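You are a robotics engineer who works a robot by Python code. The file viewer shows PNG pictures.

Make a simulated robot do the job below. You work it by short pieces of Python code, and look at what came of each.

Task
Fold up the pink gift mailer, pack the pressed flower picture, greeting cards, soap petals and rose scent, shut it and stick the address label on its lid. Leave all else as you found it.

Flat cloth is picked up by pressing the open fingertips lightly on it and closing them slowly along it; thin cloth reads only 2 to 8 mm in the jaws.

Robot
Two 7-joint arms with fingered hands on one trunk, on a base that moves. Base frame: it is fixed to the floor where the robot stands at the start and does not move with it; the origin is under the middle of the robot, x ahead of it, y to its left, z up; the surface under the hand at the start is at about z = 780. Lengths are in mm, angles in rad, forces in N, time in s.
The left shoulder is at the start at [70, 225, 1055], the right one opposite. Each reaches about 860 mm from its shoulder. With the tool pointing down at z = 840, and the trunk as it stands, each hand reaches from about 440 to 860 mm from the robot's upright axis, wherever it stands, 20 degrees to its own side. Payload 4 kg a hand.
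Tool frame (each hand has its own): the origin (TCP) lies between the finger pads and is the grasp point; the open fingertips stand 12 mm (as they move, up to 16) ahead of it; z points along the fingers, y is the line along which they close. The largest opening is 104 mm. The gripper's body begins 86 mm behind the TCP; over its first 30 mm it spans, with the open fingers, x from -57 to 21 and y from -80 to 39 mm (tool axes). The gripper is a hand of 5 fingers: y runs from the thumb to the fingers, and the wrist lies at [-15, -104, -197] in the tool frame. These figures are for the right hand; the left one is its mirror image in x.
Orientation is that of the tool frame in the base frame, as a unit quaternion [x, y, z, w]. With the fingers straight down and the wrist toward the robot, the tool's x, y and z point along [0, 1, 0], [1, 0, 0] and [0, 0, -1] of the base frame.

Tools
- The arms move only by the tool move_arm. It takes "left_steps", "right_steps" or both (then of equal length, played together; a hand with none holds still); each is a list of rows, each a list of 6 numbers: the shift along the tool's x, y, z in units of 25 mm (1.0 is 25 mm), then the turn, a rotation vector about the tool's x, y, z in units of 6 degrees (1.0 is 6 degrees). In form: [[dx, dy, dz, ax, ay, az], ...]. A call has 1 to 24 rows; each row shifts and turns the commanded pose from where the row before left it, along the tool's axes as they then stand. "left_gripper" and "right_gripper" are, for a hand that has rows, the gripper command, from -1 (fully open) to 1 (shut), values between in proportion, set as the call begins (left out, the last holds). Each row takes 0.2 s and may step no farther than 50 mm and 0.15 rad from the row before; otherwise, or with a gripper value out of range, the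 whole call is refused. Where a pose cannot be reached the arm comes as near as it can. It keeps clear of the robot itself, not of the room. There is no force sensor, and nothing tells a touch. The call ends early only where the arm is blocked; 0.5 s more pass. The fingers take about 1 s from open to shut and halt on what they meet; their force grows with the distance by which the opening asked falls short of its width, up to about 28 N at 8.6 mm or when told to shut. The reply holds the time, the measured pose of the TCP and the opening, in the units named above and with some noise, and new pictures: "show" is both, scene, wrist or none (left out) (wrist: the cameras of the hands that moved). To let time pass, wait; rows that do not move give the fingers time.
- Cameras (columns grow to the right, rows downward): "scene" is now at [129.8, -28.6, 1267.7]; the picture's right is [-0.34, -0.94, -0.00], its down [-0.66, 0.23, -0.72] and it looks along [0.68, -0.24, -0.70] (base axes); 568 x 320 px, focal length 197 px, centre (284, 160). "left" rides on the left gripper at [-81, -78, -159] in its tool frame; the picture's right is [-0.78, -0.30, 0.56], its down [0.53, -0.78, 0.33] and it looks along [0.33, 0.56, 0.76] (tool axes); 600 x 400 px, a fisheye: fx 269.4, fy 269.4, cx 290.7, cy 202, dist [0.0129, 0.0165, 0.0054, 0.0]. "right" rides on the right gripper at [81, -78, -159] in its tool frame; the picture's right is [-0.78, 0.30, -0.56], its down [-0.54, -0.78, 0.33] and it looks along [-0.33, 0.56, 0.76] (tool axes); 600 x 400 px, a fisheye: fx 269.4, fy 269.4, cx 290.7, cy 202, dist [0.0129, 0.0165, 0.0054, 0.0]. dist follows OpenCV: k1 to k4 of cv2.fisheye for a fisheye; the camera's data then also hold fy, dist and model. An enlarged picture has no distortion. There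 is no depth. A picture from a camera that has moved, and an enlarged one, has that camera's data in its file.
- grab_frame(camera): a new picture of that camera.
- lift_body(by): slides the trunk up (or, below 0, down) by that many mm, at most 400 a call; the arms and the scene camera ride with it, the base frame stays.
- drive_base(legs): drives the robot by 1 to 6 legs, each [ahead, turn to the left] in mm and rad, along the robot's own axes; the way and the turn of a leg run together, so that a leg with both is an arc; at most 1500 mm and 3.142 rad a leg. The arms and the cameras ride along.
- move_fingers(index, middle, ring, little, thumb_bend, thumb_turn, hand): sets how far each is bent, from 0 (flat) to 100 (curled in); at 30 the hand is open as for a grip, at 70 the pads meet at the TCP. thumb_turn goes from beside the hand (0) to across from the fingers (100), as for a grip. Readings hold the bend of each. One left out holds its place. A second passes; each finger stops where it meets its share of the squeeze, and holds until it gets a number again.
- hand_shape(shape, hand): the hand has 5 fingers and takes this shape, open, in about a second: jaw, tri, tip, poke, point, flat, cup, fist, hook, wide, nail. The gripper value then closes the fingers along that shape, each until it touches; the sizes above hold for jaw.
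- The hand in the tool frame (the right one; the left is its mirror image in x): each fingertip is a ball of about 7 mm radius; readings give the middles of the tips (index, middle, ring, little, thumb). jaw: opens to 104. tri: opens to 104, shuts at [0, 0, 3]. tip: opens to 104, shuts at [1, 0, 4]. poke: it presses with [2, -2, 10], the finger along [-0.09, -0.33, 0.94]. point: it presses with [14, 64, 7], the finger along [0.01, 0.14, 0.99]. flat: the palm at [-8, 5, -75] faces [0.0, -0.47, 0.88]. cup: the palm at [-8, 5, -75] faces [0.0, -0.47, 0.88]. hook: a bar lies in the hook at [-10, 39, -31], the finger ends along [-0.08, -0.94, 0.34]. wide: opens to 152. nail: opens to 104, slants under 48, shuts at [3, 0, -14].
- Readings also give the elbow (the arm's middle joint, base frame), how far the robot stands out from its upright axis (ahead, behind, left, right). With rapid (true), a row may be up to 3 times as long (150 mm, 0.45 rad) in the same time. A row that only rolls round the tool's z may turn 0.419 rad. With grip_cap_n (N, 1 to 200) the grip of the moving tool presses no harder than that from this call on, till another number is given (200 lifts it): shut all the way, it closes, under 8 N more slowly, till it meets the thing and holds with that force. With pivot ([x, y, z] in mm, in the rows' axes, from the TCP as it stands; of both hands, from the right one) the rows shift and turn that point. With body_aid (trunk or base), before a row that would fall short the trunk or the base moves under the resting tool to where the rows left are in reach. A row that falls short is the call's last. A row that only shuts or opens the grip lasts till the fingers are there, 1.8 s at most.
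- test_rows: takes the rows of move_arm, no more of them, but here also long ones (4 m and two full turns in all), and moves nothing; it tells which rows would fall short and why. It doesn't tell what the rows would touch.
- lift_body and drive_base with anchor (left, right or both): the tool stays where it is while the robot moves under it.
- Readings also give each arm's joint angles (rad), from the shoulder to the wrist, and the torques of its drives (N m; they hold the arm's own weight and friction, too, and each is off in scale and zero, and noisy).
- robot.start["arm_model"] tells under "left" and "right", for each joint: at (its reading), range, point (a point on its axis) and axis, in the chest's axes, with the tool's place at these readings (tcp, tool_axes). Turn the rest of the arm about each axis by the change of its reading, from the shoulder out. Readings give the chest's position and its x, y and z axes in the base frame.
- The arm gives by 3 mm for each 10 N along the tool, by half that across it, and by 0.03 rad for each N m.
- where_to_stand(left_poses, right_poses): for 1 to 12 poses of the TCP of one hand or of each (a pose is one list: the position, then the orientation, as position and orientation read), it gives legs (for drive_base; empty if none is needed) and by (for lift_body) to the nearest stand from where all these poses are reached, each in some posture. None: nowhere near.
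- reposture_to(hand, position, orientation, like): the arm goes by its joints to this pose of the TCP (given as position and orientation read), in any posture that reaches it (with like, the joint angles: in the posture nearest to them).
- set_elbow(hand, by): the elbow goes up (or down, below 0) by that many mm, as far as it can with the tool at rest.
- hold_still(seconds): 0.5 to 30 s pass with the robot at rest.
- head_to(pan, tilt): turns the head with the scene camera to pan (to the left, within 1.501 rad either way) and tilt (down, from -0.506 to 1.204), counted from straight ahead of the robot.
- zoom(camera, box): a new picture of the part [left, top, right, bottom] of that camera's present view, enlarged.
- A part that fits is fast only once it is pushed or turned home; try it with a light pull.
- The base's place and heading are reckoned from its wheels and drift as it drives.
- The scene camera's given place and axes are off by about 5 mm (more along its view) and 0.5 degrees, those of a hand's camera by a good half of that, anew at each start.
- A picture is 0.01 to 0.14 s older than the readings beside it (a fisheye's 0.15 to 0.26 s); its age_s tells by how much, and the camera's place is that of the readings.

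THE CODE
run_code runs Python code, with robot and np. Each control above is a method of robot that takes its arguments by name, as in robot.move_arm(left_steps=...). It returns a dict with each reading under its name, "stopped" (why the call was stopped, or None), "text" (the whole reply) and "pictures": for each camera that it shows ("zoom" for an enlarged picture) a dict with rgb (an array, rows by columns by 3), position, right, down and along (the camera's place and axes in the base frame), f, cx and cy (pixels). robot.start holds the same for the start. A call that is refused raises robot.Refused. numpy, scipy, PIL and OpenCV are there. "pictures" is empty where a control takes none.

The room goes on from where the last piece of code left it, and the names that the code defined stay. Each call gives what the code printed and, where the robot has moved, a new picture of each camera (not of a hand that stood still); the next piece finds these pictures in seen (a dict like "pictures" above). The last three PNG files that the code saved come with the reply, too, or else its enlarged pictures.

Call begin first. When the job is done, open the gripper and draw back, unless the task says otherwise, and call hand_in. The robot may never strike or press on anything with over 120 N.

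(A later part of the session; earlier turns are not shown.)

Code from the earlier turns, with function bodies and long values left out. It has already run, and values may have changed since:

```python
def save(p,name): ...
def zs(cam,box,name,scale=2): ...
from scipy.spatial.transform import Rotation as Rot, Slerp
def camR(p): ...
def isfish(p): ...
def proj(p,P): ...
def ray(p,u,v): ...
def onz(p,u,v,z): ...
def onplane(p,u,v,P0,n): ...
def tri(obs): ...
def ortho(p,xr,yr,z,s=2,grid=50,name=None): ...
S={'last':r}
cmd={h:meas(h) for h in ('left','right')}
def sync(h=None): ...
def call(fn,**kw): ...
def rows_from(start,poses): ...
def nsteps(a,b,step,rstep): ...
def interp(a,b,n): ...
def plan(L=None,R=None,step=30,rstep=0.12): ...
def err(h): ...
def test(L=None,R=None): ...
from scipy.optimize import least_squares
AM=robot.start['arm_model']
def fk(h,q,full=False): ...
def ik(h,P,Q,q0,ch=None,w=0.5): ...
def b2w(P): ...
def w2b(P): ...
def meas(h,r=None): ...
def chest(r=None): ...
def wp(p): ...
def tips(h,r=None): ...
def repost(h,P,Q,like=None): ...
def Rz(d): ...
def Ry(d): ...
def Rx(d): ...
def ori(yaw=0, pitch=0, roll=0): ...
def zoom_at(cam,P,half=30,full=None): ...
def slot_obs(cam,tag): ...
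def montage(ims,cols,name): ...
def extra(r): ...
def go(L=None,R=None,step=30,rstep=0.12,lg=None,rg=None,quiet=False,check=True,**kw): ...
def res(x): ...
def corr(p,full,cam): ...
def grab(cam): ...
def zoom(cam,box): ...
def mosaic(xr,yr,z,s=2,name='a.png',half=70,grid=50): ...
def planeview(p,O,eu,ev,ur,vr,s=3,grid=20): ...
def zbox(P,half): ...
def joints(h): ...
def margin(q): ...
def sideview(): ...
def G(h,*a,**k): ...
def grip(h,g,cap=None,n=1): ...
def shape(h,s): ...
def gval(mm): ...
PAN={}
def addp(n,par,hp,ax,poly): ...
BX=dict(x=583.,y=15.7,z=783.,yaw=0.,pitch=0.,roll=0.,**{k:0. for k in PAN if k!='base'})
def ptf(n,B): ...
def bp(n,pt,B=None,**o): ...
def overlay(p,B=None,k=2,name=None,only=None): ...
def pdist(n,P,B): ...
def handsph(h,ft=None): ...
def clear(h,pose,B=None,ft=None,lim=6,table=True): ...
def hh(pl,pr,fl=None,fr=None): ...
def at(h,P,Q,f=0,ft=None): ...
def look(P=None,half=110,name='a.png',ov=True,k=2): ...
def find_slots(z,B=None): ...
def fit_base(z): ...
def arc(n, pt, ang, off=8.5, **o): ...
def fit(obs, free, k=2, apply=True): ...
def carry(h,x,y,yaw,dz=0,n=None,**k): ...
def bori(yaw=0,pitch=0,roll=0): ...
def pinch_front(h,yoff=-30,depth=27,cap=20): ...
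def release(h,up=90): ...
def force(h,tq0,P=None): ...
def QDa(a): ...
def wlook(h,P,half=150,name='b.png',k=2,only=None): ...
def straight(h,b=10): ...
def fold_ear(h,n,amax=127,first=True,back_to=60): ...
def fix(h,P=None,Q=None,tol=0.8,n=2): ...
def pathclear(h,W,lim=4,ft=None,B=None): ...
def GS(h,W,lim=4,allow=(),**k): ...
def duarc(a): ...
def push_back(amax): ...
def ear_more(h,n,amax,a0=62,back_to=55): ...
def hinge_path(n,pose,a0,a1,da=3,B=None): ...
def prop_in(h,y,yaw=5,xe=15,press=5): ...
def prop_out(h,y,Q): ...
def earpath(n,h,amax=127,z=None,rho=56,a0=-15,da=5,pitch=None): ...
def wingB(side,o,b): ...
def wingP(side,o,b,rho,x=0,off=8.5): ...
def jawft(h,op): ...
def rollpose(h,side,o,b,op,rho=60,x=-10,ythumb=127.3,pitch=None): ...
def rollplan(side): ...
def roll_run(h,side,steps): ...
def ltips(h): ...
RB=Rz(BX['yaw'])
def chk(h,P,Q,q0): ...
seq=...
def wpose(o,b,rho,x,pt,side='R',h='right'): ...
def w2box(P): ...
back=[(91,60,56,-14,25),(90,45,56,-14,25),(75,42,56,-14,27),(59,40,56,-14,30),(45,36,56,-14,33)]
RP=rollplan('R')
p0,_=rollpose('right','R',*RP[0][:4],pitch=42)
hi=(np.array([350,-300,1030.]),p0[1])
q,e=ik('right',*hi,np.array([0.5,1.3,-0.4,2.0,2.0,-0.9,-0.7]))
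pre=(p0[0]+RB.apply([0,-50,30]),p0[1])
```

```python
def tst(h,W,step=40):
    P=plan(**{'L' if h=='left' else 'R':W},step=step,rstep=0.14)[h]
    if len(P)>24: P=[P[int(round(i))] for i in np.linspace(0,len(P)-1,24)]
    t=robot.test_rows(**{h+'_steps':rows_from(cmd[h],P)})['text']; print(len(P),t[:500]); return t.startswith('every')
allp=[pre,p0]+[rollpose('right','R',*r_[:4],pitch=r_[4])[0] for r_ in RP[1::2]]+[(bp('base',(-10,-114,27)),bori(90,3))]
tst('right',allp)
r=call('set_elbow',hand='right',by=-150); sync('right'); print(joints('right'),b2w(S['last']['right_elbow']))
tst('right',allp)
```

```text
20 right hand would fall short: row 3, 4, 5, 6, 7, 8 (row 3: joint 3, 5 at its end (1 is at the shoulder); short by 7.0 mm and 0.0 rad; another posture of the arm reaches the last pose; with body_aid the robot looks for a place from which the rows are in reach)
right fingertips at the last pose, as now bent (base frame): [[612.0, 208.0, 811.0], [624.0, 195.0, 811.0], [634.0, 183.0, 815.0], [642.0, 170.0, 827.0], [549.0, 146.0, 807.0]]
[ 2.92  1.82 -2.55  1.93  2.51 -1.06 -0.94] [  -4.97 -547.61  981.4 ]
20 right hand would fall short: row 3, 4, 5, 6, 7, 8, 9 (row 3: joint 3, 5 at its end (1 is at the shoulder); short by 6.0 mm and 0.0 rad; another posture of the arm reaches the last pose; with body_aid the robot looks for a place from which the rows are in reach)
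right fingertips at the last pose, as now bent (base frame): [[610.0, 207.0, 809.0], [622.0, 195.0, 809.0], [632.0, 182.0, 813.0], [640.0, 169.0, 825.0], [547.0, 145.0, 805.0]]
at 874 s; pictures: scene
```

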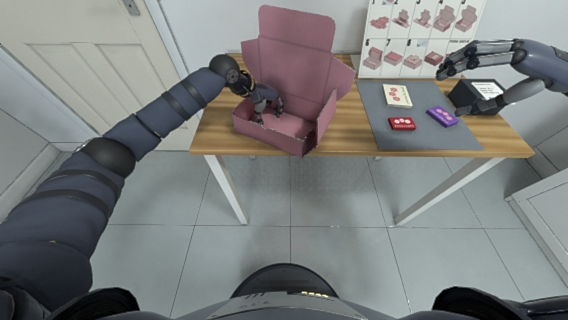

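```python
def ik1(h,P,Q,q0,j,val):
    c,A=chest(); Pc=A.T@(np.asarray(P)-c); Qc=A.T@Q.as_matrix(); rg=np.array(AM[h]['range'])
    def f(q):
        p,R=fk(h,q); return np.r_[p-Pc,200*Rot.from_matrix(R@Qc.T).as_rotvec(),50*(q[j]-val),0.05*(q-q0)]
    s=least_squares(f,np.clip(q0,rg[:,0]+1e-3,rg[:,1]-1e-3),bounds=(rg[:,0],rg[:,1]))
    return s.x,np.linalg.norm(s.fun[:6])
for name,ps in (('hi',hi),('pre',pre),('p0',p0)):
    q=np.array([0.0,1.0,0.0,2.0,2.0,-0.9,-0.7]); print(name)
    for v in (-0.4,-0.2,0,0.2,0.4,0.7,1.0):
        q,e=ik1('right',*ps,q,0,v); c,A=chest(); pts=fk('right',q,True)[2]; print(q.round(2),round(e,1),(c+A@np.array(pts[3])).round())
```

```text
hi
[-0.4   1.38  0.72  1.93  2.59 -1.01 -1.01] 0.0 [ -13. -551. 1001.]
[-0.2   1.32  0.58  1.93  2.5  -1.06 -0.93] 0.0 [  -5. -547.  980.]
[-0.    1.21  0.48  1.93  2.37 -1.14 -0.82] 0.0 [  11. -537.  947.]
[ 0.2   1.04  0.44  1.93  2.19 -1.3  -0.68] 0.0 [  43. -512.  900.]
[ 0.4   0.79  0.49  1.93  1.99 -1.55 -0.54] 0.0 [  96. -465.  854.]
[ 0.7   0.41  0.66  1.93  1.71 -2.01 -0.4 ] 0.0 [ 194. -366.  837.]
[ 0.71  0.42  0.66  1.93  1.7  -2.01 -0.4 ] 2.5 [ 195. -366.  838.]
pre
[-0.34  1.54  0.15  2.11  2.86 -0.51 -1.52] 18.9 [   9. -554. 1040.]
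[ 0.02  1.2  -0.    2.06  2.31 -0.73 -1.07] 6.4 [  15. -532.  934.]
[ 0.07  1.13 -0.    2.04  2.23 -0.8  -1.  ] 1.7 [  22. -523.  916.]
[ 0.2   1.37 -0.29  2.03  2.58 -0.63 -1.28] 0.0 [  26. -547.  988.]
[ 0.4   1.44 -0.54  2.03  2.74 -0.59 -1.41] 0.0 [  29. -550. 1013.]
[ 0.7   1.48 -0.87  2.03  2.84 -0.58 -1.5 ] 0.0 [  32. -552. 1028.]
[ 0.99  1.49 -1.17  2.03  2.86 -0.57 -1.51] 2.5 [  34. -552. 1036.]
p0
[ 0.15  0.77  0.    2.04  1.81 -0.96 -0.82] 8.7 [  47. -453.  822.]
[ 0.17  0.75  0.    2.03  1.8  -0.98 -0.81] 5.7 [  52. -449.  820.]
[ 0.18  0.74  0.    2.02  1.79 -1.01 -0.8 ] 2.9 [  57. -446.  818.]
[ 0.2   0.72  0.    2.01  1.78 -1.04 -0.79] 0.0 [  61. -442.  816.]
[ 0.4   1.18 -0.5   2.01  2.28 -0.59 -1.09] 0.0 [  62. -525.  937.]
[ 0.7   1.3  -0.89  2.01  2.58 -0.48 -1.33] 0.0 [  70. -537.  983.]
[ 1.    1.34 -1.24  2.01  2.8  -0.44 -1.52] 0.0 [  76. -540. 1009.]
at 874 s; pictures: none, as the robot has not moved
```

```python
def jpath(h,q1,n=11):
    q0=joints(h); c,A=chest(); out=[]
    for t in np.linspace(0,1,n):
        p,R,pts=fk(h,q0*(1-t)+q1*t,True); ps=(c+A@p,Rot.from_matrix(A@R)); out.append(ps)
        print(ps[0].round(),(c+A@np.array(pts[3])).round(),clear(h,ps,lim=30))
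    return out
mid=(np.array([360,-270,1000.]),p0[1])
q,e=ik1('right',*mid,np.array([0.2,1.2,-0.1,2.0,2.3,-0.9,-0.9]),0,0.25); print(q.round(2),e)
_=jpath('right',q)
```

```text
[ 0.25  0.88  0.38  1.99  2.03 -1.32 -0.64] 3.8611203361661136e-05
[ 350. -301. 1030.] [  -6. -547.  982.] {}
[ 346. -314. 1037.] [ -12. -553. 1017.] {}
[ 347. -309. 1045.] [  -2. -555. 1047.] {}
[ 350. -290. 1050.] [  20. -554. 1068.] {}
[ 355. -262. 1052.] [  51. -549. 1075.] {}
[ 357. -232. 1051.] [  82. -542. 1065.] {}
[ 358. -207. 1049.] [ 108. -533. 1039.] {}
[ 359. -195. 1046.] [ 123. -522. 1000.] {}
[ 361. -200. 1039.] [ 121. -511.  954.] {}
[ 363. -225. 1025.] [ 101. -498.  905.] {}
[ 360. -270. 1000.] [  61. -484.  861.] {}
at 874 s; pictures: none, as the robot has not moved
```

```python
repost('right',*mid,like=q); print(joints('right'),meas('right')[0],b2w(S['last']['right_elbow']))
tst('right',allp)
```

```text
[ 0.02  1.19  0.35  1.99  2.33 -1.04 -0.86] [ 358.9  -270.58 1001.1 ] [  16.6  -533.37  938.5 ]
19 every row is in reach
right fingertips at the last pose, as now bent (base frame): [[613.0, 206.0, 806.0], [624.0, 193.0, 807.0], [634.0, 181.0, 811.0], [642.0, 168.0, 823.0], [549.0, 144.0, 803.0]]
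at 880 s; pictures: scene, right
```

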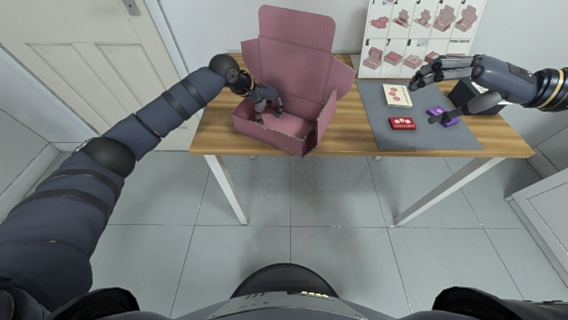

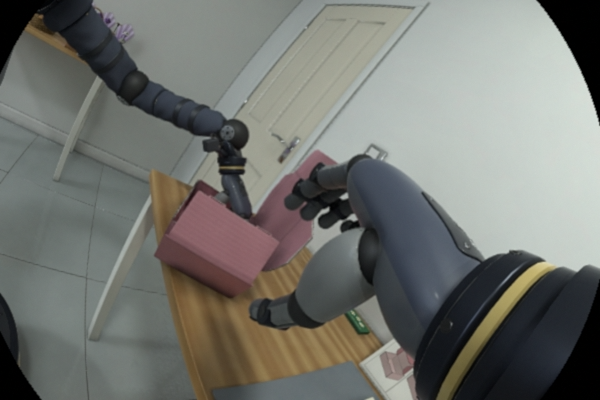

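```python
GS('right',[pre,p0],step=15,allow=('inR',)); fix('right'); print(joints('right'))
roll_run('right','R',RP[1:7]); print(joints('right'))
z=look([480,-40,850],110,'a.png')
zl=wlook('left',bp('base',(0,-115,50)),150,'b.png',only=['inR','front','base'])
```

```text
right at [ 403.23 -166.03  879.4 ] err [ 1.72  0.78 -2.11] [ 0.05  0.01 -0.13] open 73.5
[ 0.24  0.99 -0.22  2.01  2.01 -0.76 -0.91]
59 40 72 73.5 err [ 1.61 -1.3   1.17] tips [[4.0, -159.0, 136.0], [-9.0, -225.0, 76.0]]
75 42 72 73.5 err [ 2.06  0.2  -1.78] tips [[3.0, -117.0, 139.0], [-9.0, -183.0, 79.0]]
90 45 72 73.4 err [-0.72  0.79  0.05] tips [[1.0, -79.0, 133.0], [-12.0, -145.0, 74.0]]
90 62 72 74.0 err [-0.25  1.11 -0.08] tips [[0.0, -64.0, 120.0], [-12.0, -131.0, 61.0]]
90 76 72 74.0 err [ 0.06 -0.66  1.2 ] tips [[2.0, -59.0, 108.0], [-10.0, -129.0, 55.0]]
90 90 72 73.8 err [-0.19  0.41  0.73] tips [[1.0, -54.0, 93.0], [-11.0, -129.0, 46.0]]
[ 0.71  0.72 -0.69  1.89  1.46 -0.79 -0.43]
at 894 s; pictures: scene, right, a.png, b.png
```

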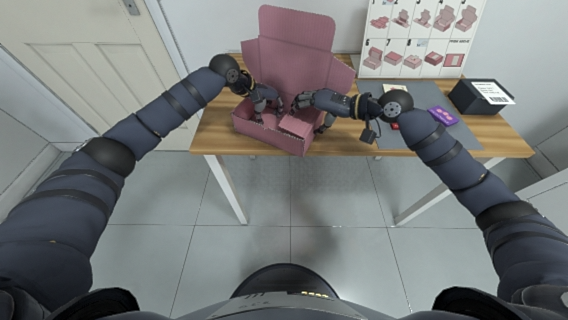

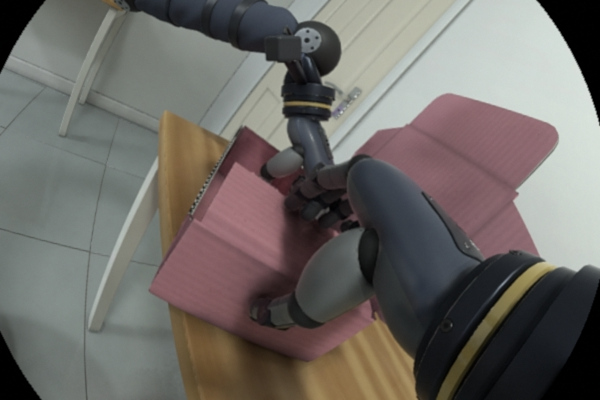

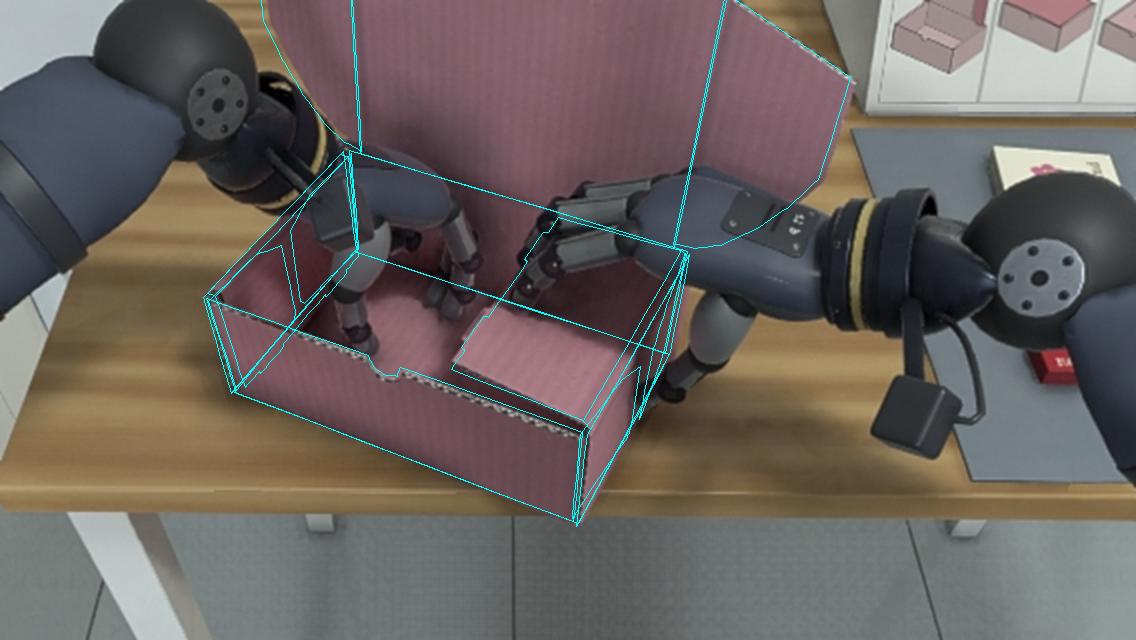

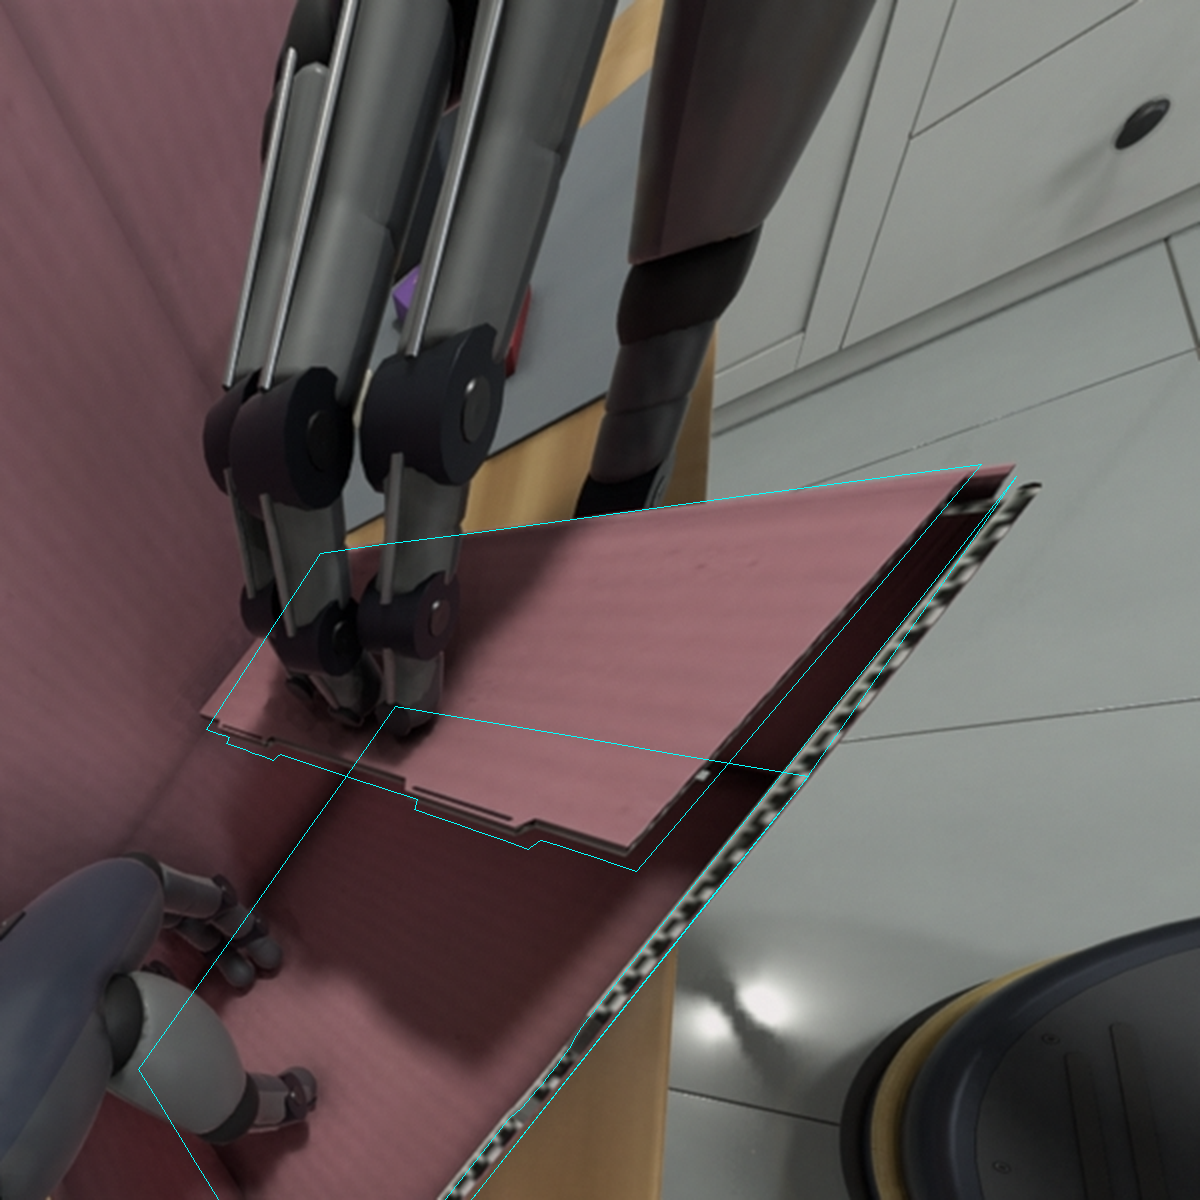

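```python
roll_run('right','R',RP[7:9]+[(90,130,53,59,None),(90,142,45,58,None),(90,154,35,57,8),(90,166,24,56,6)]); print(joints('right'))
z=look([480,-40,850],110,'a.png')
zl=wlook('left',bp('base',(0,-110,30)),90,'b.png',only=['inR'])
```

```text
90 100 64 50.9 err [-0.   -0.22 -1.74] tips [[1.0, -59.0, 77.0], [-10.0, -123.0, 56.0]]
90 115 60 61.9 err [-0.53  0.63  0.95] tips [[-0.0, -53.0, 66.0], [-11.0, -129.0, 48.0]]
90 130 53 49.8 err [ 1.58  0.45 -1.05] tips [[3.0, -62.0, 49.0], [-10.0, -125.0, 34.0]]
90 142 45 45.7 err [ 1.03  0.7  -1.17] tips [[2.0, -67.0, 39.0], [-10.0, -124.0, 25.0]]
90 154 35 37.0 err [0.69 0.76 0.63] tips [[1.0, -77.0, 33.0], [-11.0, -126.0, 29.0]]
90 166 24 25.3 err [2.04 1.8  1.08] tips [[2.0, -87.0, 28.0], [-10.0, -121.0, 27.0]]
[ 0.94  0.66 -0.89  1.81  1.28 -1.17 -0.21]
at 908 s; pictures: scene, right, a.png, b.png
```

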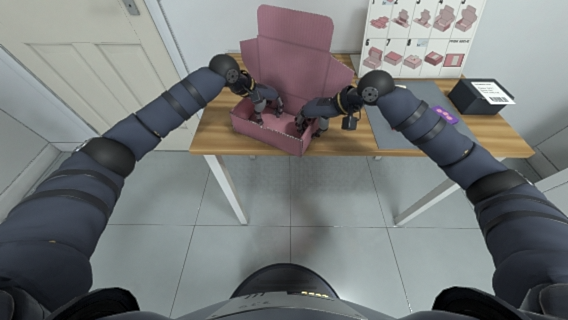

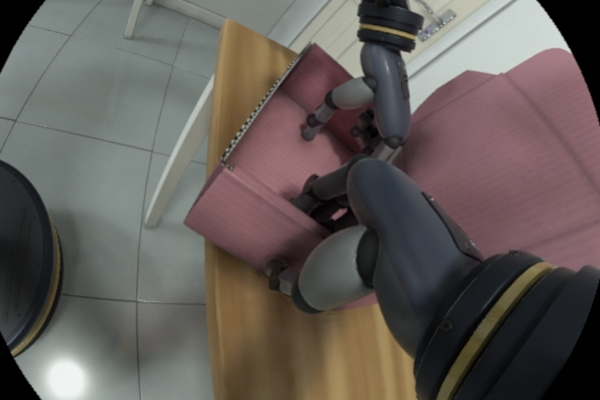

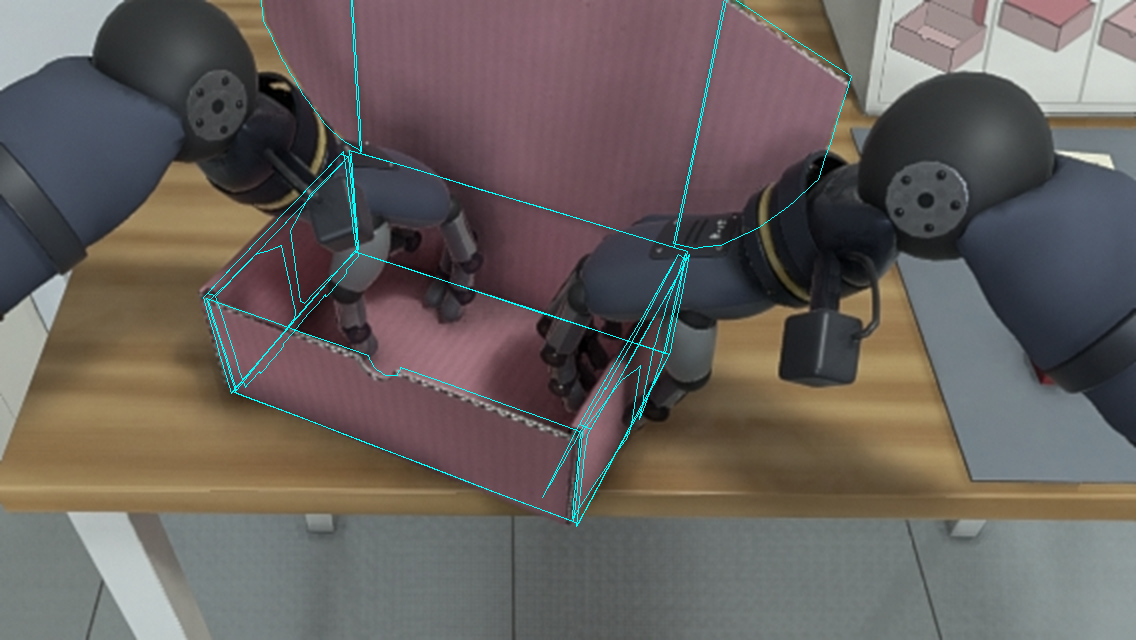

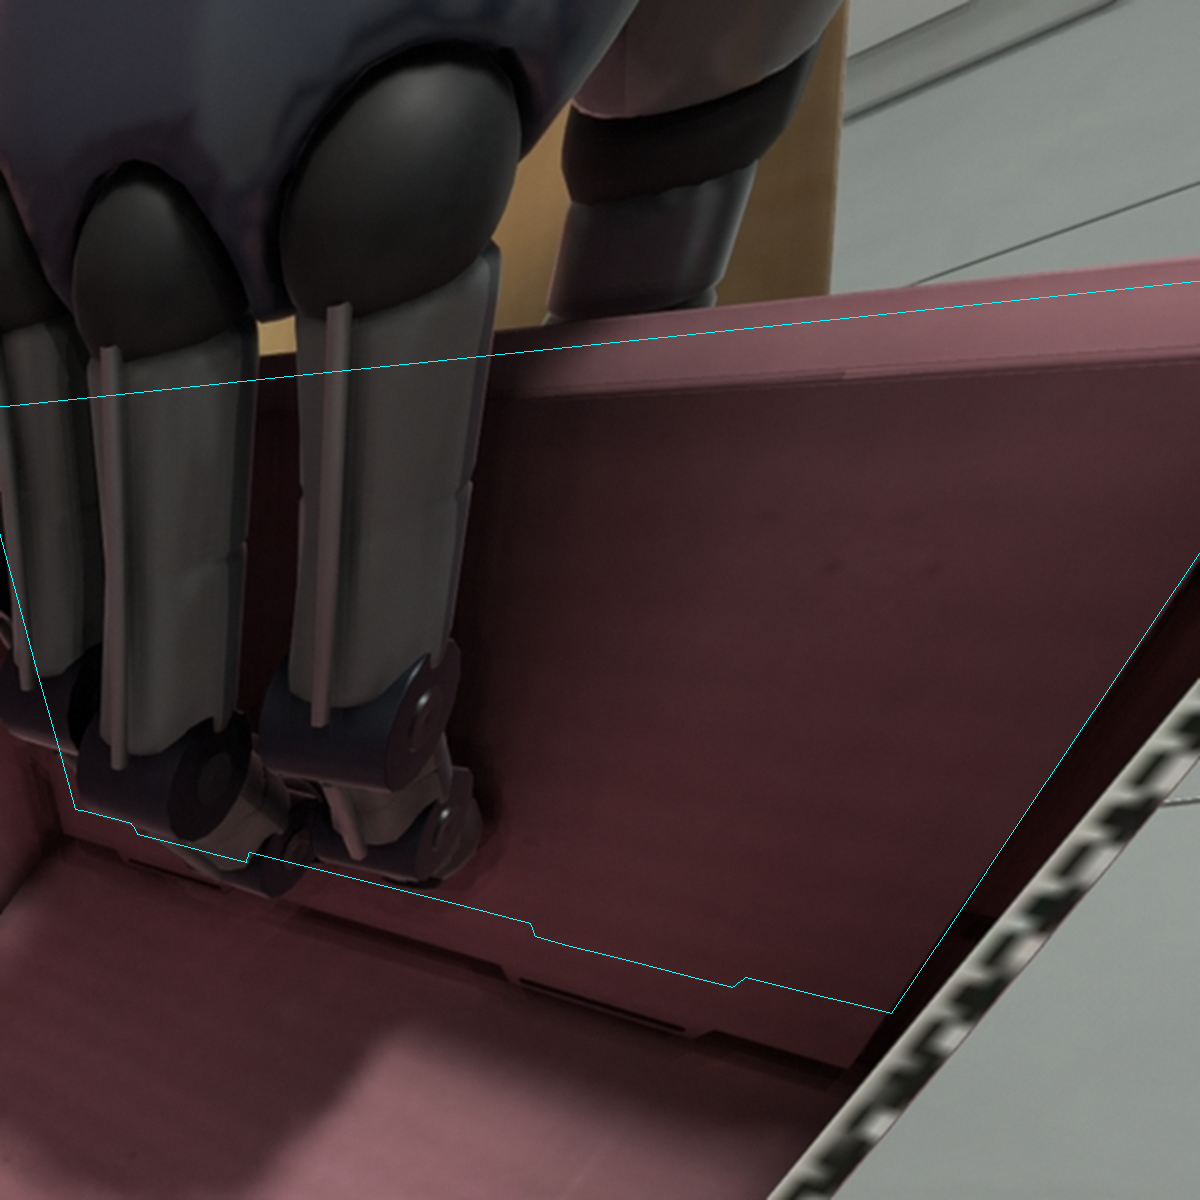

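```python
z=look(bp('base',(-76,0,30)),62,'a.png')
```

```text
at 908 s; pictures: a.png
```

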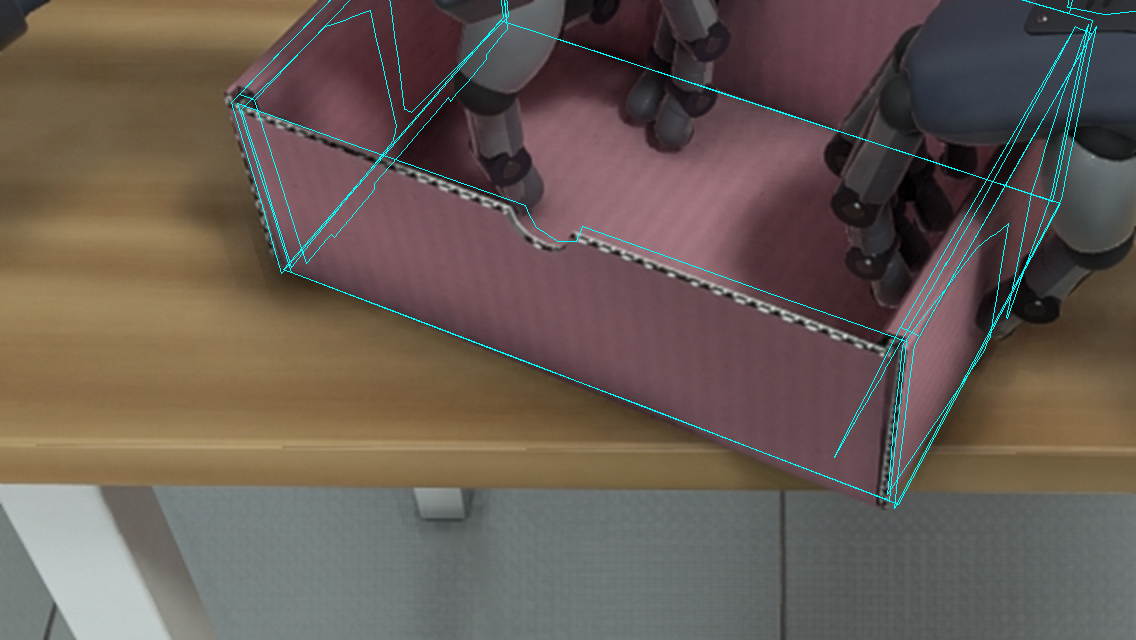

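```python
print(PAN['front']['poly'].round())
fit([(z,'front',(-155,117),(230,103)),(z,'front',(-155,-117),(884,352)),(z,'base',(-77,118),(276,270)),(z,'base',(-77,-118),(882,505))],['x','y','yaw'])
RB=Rz(BX['yaw'])
print(w2box(tips('right')).round(1))
G('right',[(bp('base',(-10,-112,27)),bori(90,3))],step=3)
r=grip('right',1,cap=25,n=2); print(w2box(tips('right')).round(1))
zl=wlook('left',bp('base',(0,-110,10)),70,'b.png',only=['base'])
```

```text
[[ -76. -116.    0.]
 [-155. -116.    0.]
 [-155.  -10.    0.]
 [-147.   -7.    0.]
 [-144.    0.    0.]
 [-147.    7.    0.]
 [-155.   10.    0.]
 [-155.  116.    0.]
 [ -76.  116.    0.]]
{'x': 503.8, 'y': 31.1, 'yaw': -26.4} res [-6. -5.  8. -3. -1. -2. -3.  7.]
[[ -11.1  -89.    29.5]
 [   5.8  -89.3   28.3]
 [  23.3  -89.7   31.9]
 [  38.   -90.6   43.7]
 [  -5.5 -123.6   26.9]]
right at [446.98 -63.15 812.2 ] err [1.94 1.63 2.2 ] [ 0.6  -0.23  0.15] open 26.0
right opening 22.8 {}
[[ -14.5  -91.6   26.3]
 [   2.3  -90.7   25.4]
 [  17.7  -91.8   27.9]
 [  33.3  -93.5   40. ]
 [  -8.6 -124.8   24.1]]
at 910 s; pictures: scene, right, b.png
```

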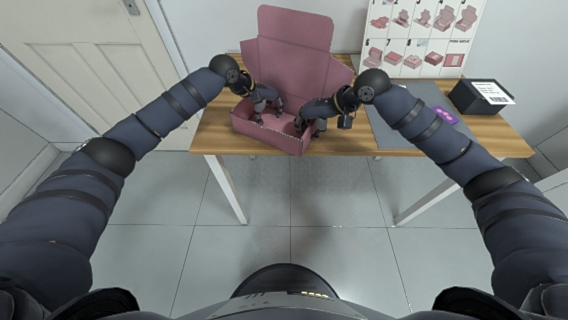

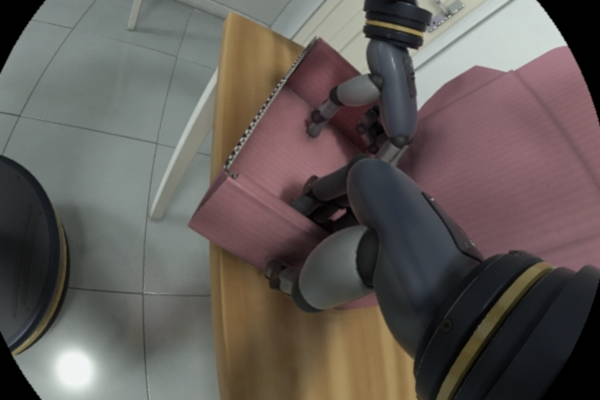

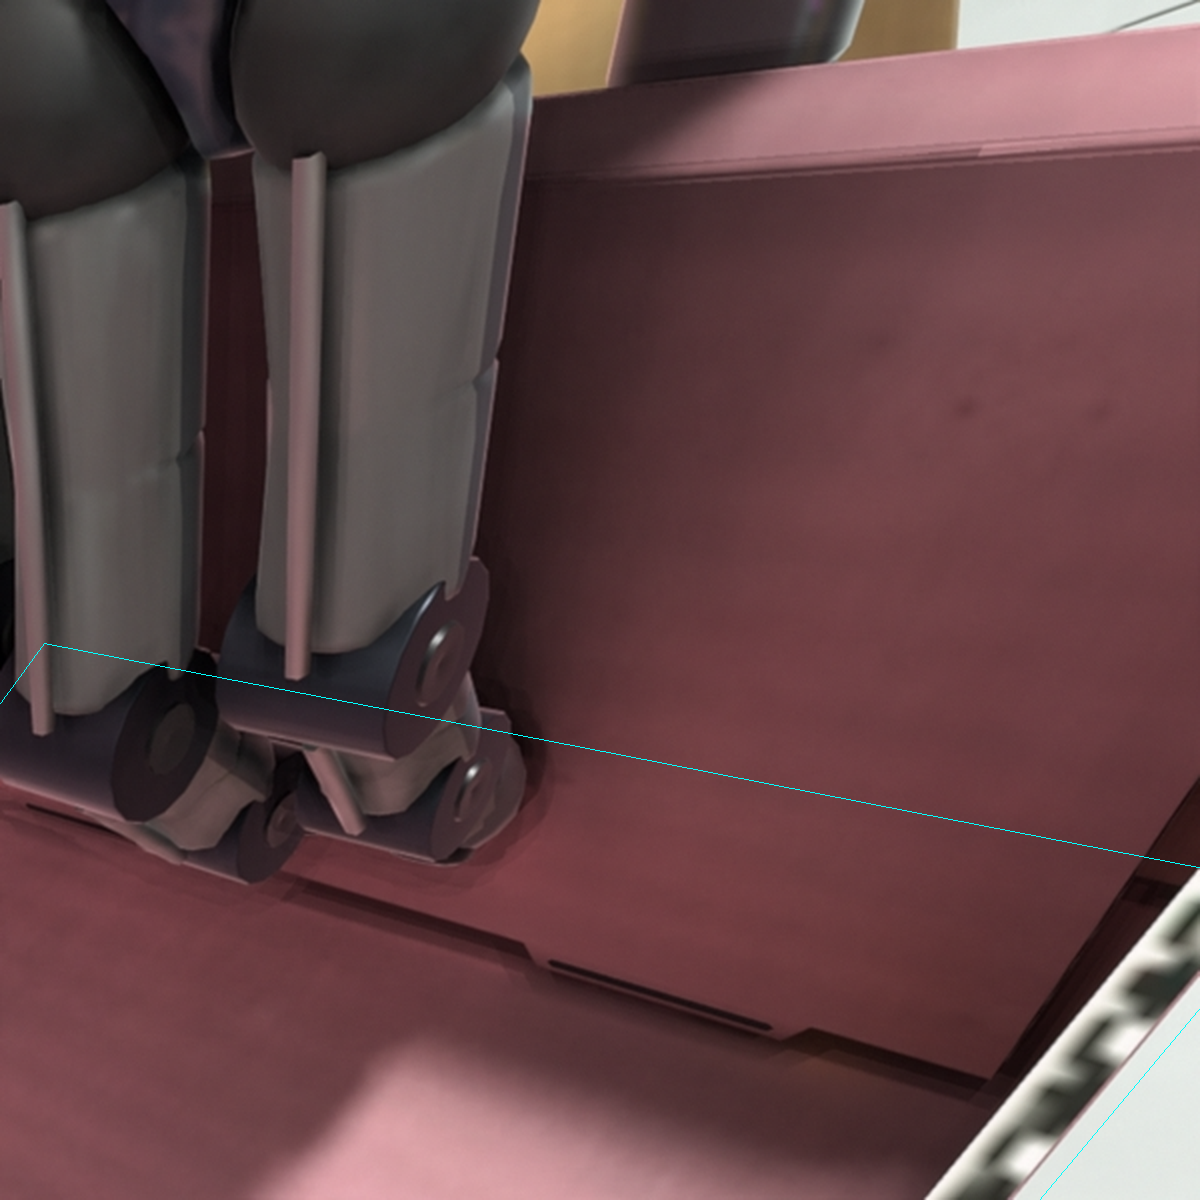

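```python
def sq(y,z,pt,n=1):
    G('right',[(bp('base',(-10,y,z)),bori(90,pt))],step=2,rstep=0.03,quiet=True)
    call('move_arm',right_steps=[[0]*6]*n)
    print(y,z,pt,S['last']['right_opening'],w2box(tips('right'))[[0,1,4]].round(1).tolist(),err('right')[0])
sq(-113,28,6); sq(-114,29,9); sq(-115,30,12)
zl=wlook('left',bp('base',(0,-110,10)),70,'b.png',only=['base'])
```

```text
-113 28 6 20.3 [[-16.2, -96.1, 26.6], [1.0, -95.4, 26.5], [-9.3, -125.5, 23.9]] [ 0.29 -0.39 -0.6 ]
-114 29 9 16.4 [[-14.4, -100.9, 26.6], [2.2, -100.1, 25.5], [-8.5, -124.6, 24.4]] [ 1.01 -1.34 -2.3 ]
-115 30 12 10.8 [[-15.8, -103.6, 28.2], [0.8, -103.2, 28.5], [-11.4, -121.9, 27.0]] [-0.08  0.3  -0.9 ]
at 915 s; pictures: scene, right, b.png
```

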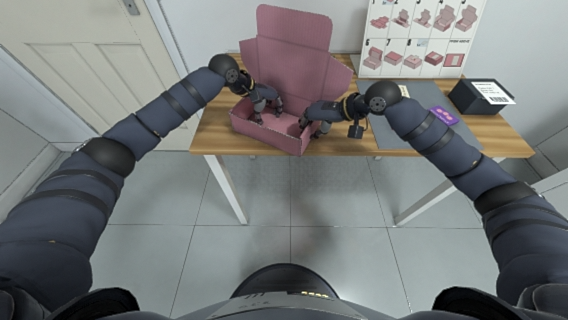

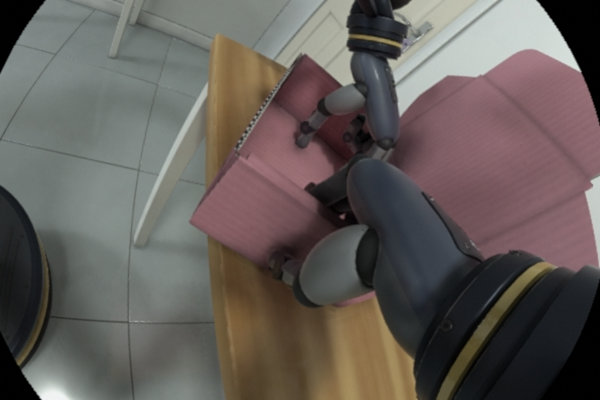

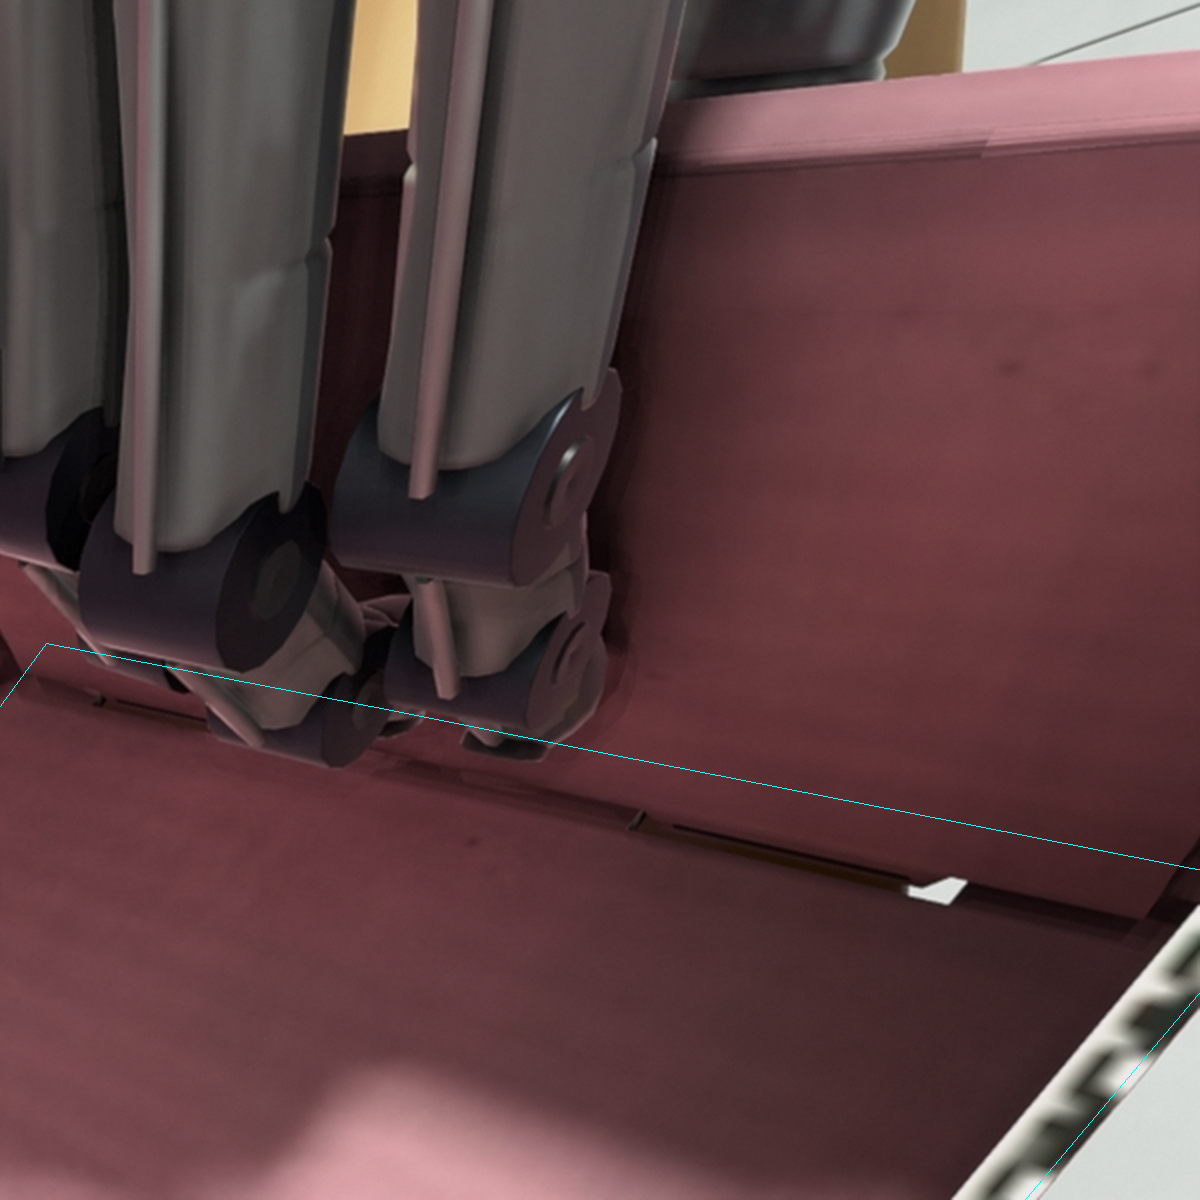

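```python
sq(-117,29,9); sq(-117,28,6); sq(-117,27,3); sq(-117,26,2)
zl=wlook('left',bp('base',(0,-110,10)),70,'b.png',only=['base'])
```

```text
-117 29 9 9.3 [[-16.0, -102.7, 29.5], [1.7, -102.7, 28.9], [-10.0, -121.7, 28.4]] [1.28 1.53 1.4 ]
-117 28 6 9.2 [[-15.8, -102.7, 28.4], [1.9, -102.7, 27.7], [-9.8, -121.7, 28.3]] [1.5  1.52 1.9 ]
-117 27 3 8.0 [[-16.1, -105.3, 26.1], [4.0, -105.3, 26.5], [-9.6, -123.0, 25.8]] [1.49 0.31 1.4 ]
-117 26 2 7.8 [[-14.7, -105.1, 24.1], [4.0, -105.5, 25.9], [-9.1, -123.3, 25.3]] [1.44 0.18 1.9 ]
at 922 s; pictures: scene, right, b.png
```

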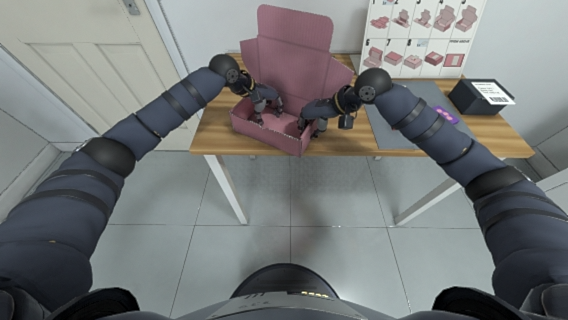

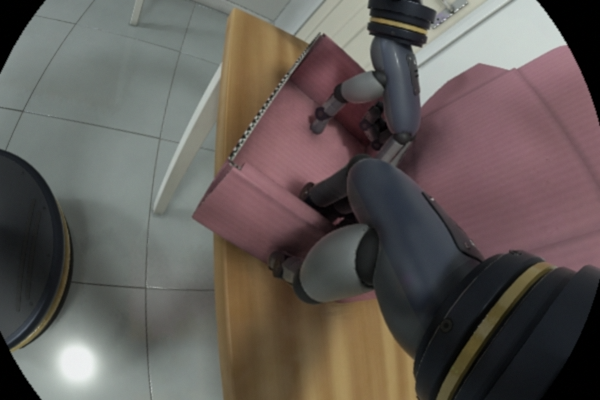

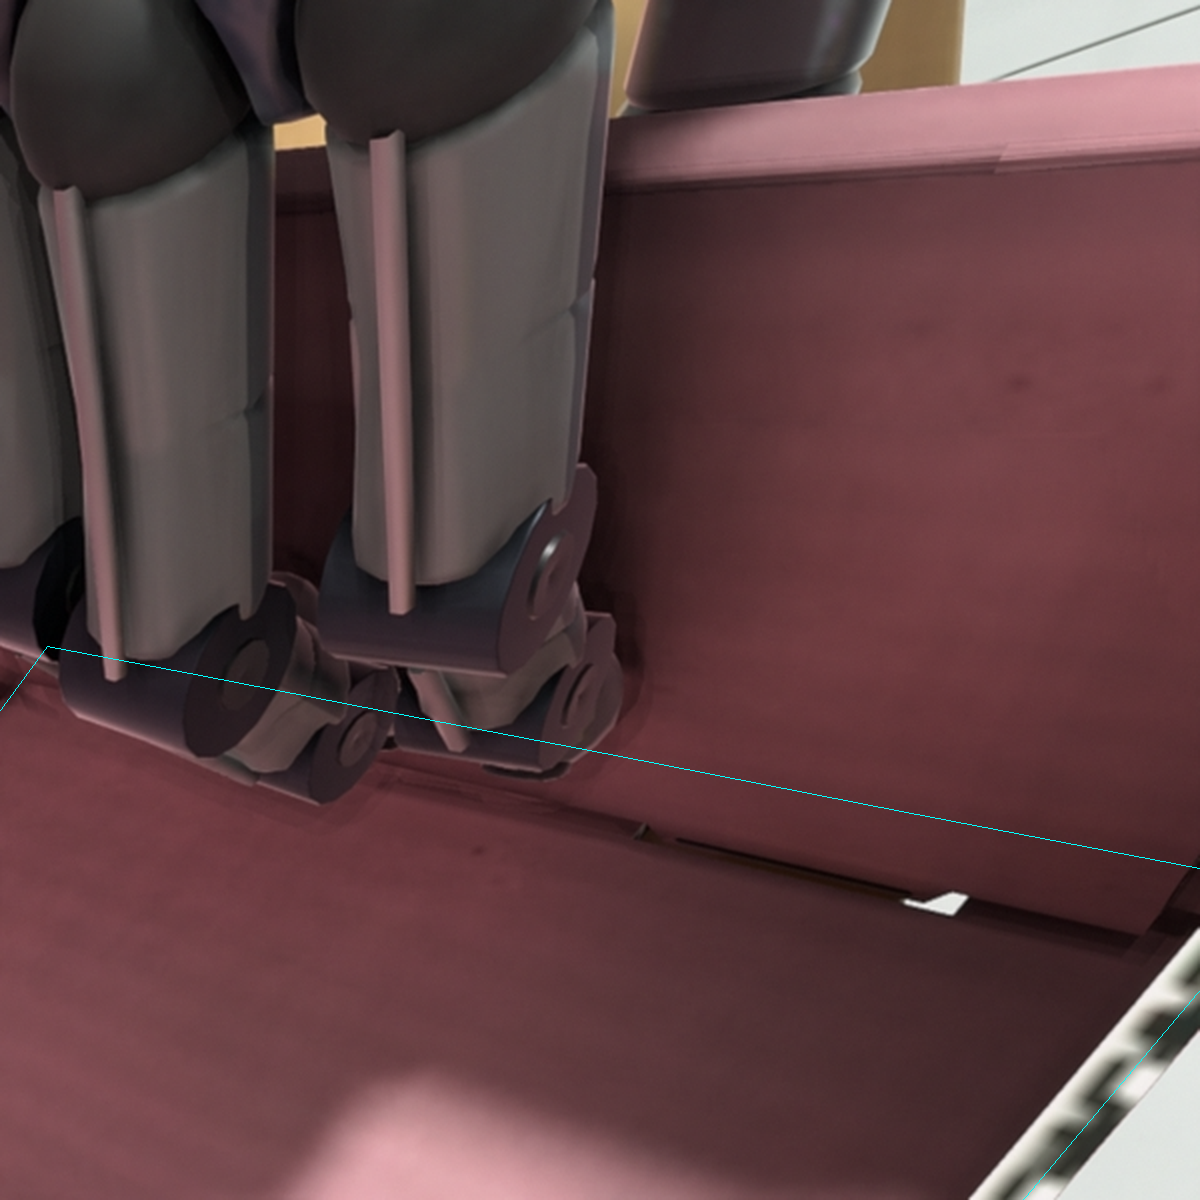

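```python
G('right',[(bp('base',(-10,-114,26)),bori(90,2))],step=2)
for o in (15,24,40): grip('right',gval(o),n=2)
BX.update(wingB('R',90,180)); BX.update(feR=89,beR=89)
zl=wlook('left',bp('base',(0,-110,10)),70,'b.png',only=['base'])
z=look([480,-40,850],110,'a.png')
```

```text
right at [444.56 -68.5  810.9 ] err [ 0.4  -1.94  1.9 ] [ 0.13 -0.3   0.04] open 7.6
right opening 14.1 {}
right opening 22.8 {}
right opening 39.5 {}
at 927 s; pictures: scene, right, b.png, a.png
```

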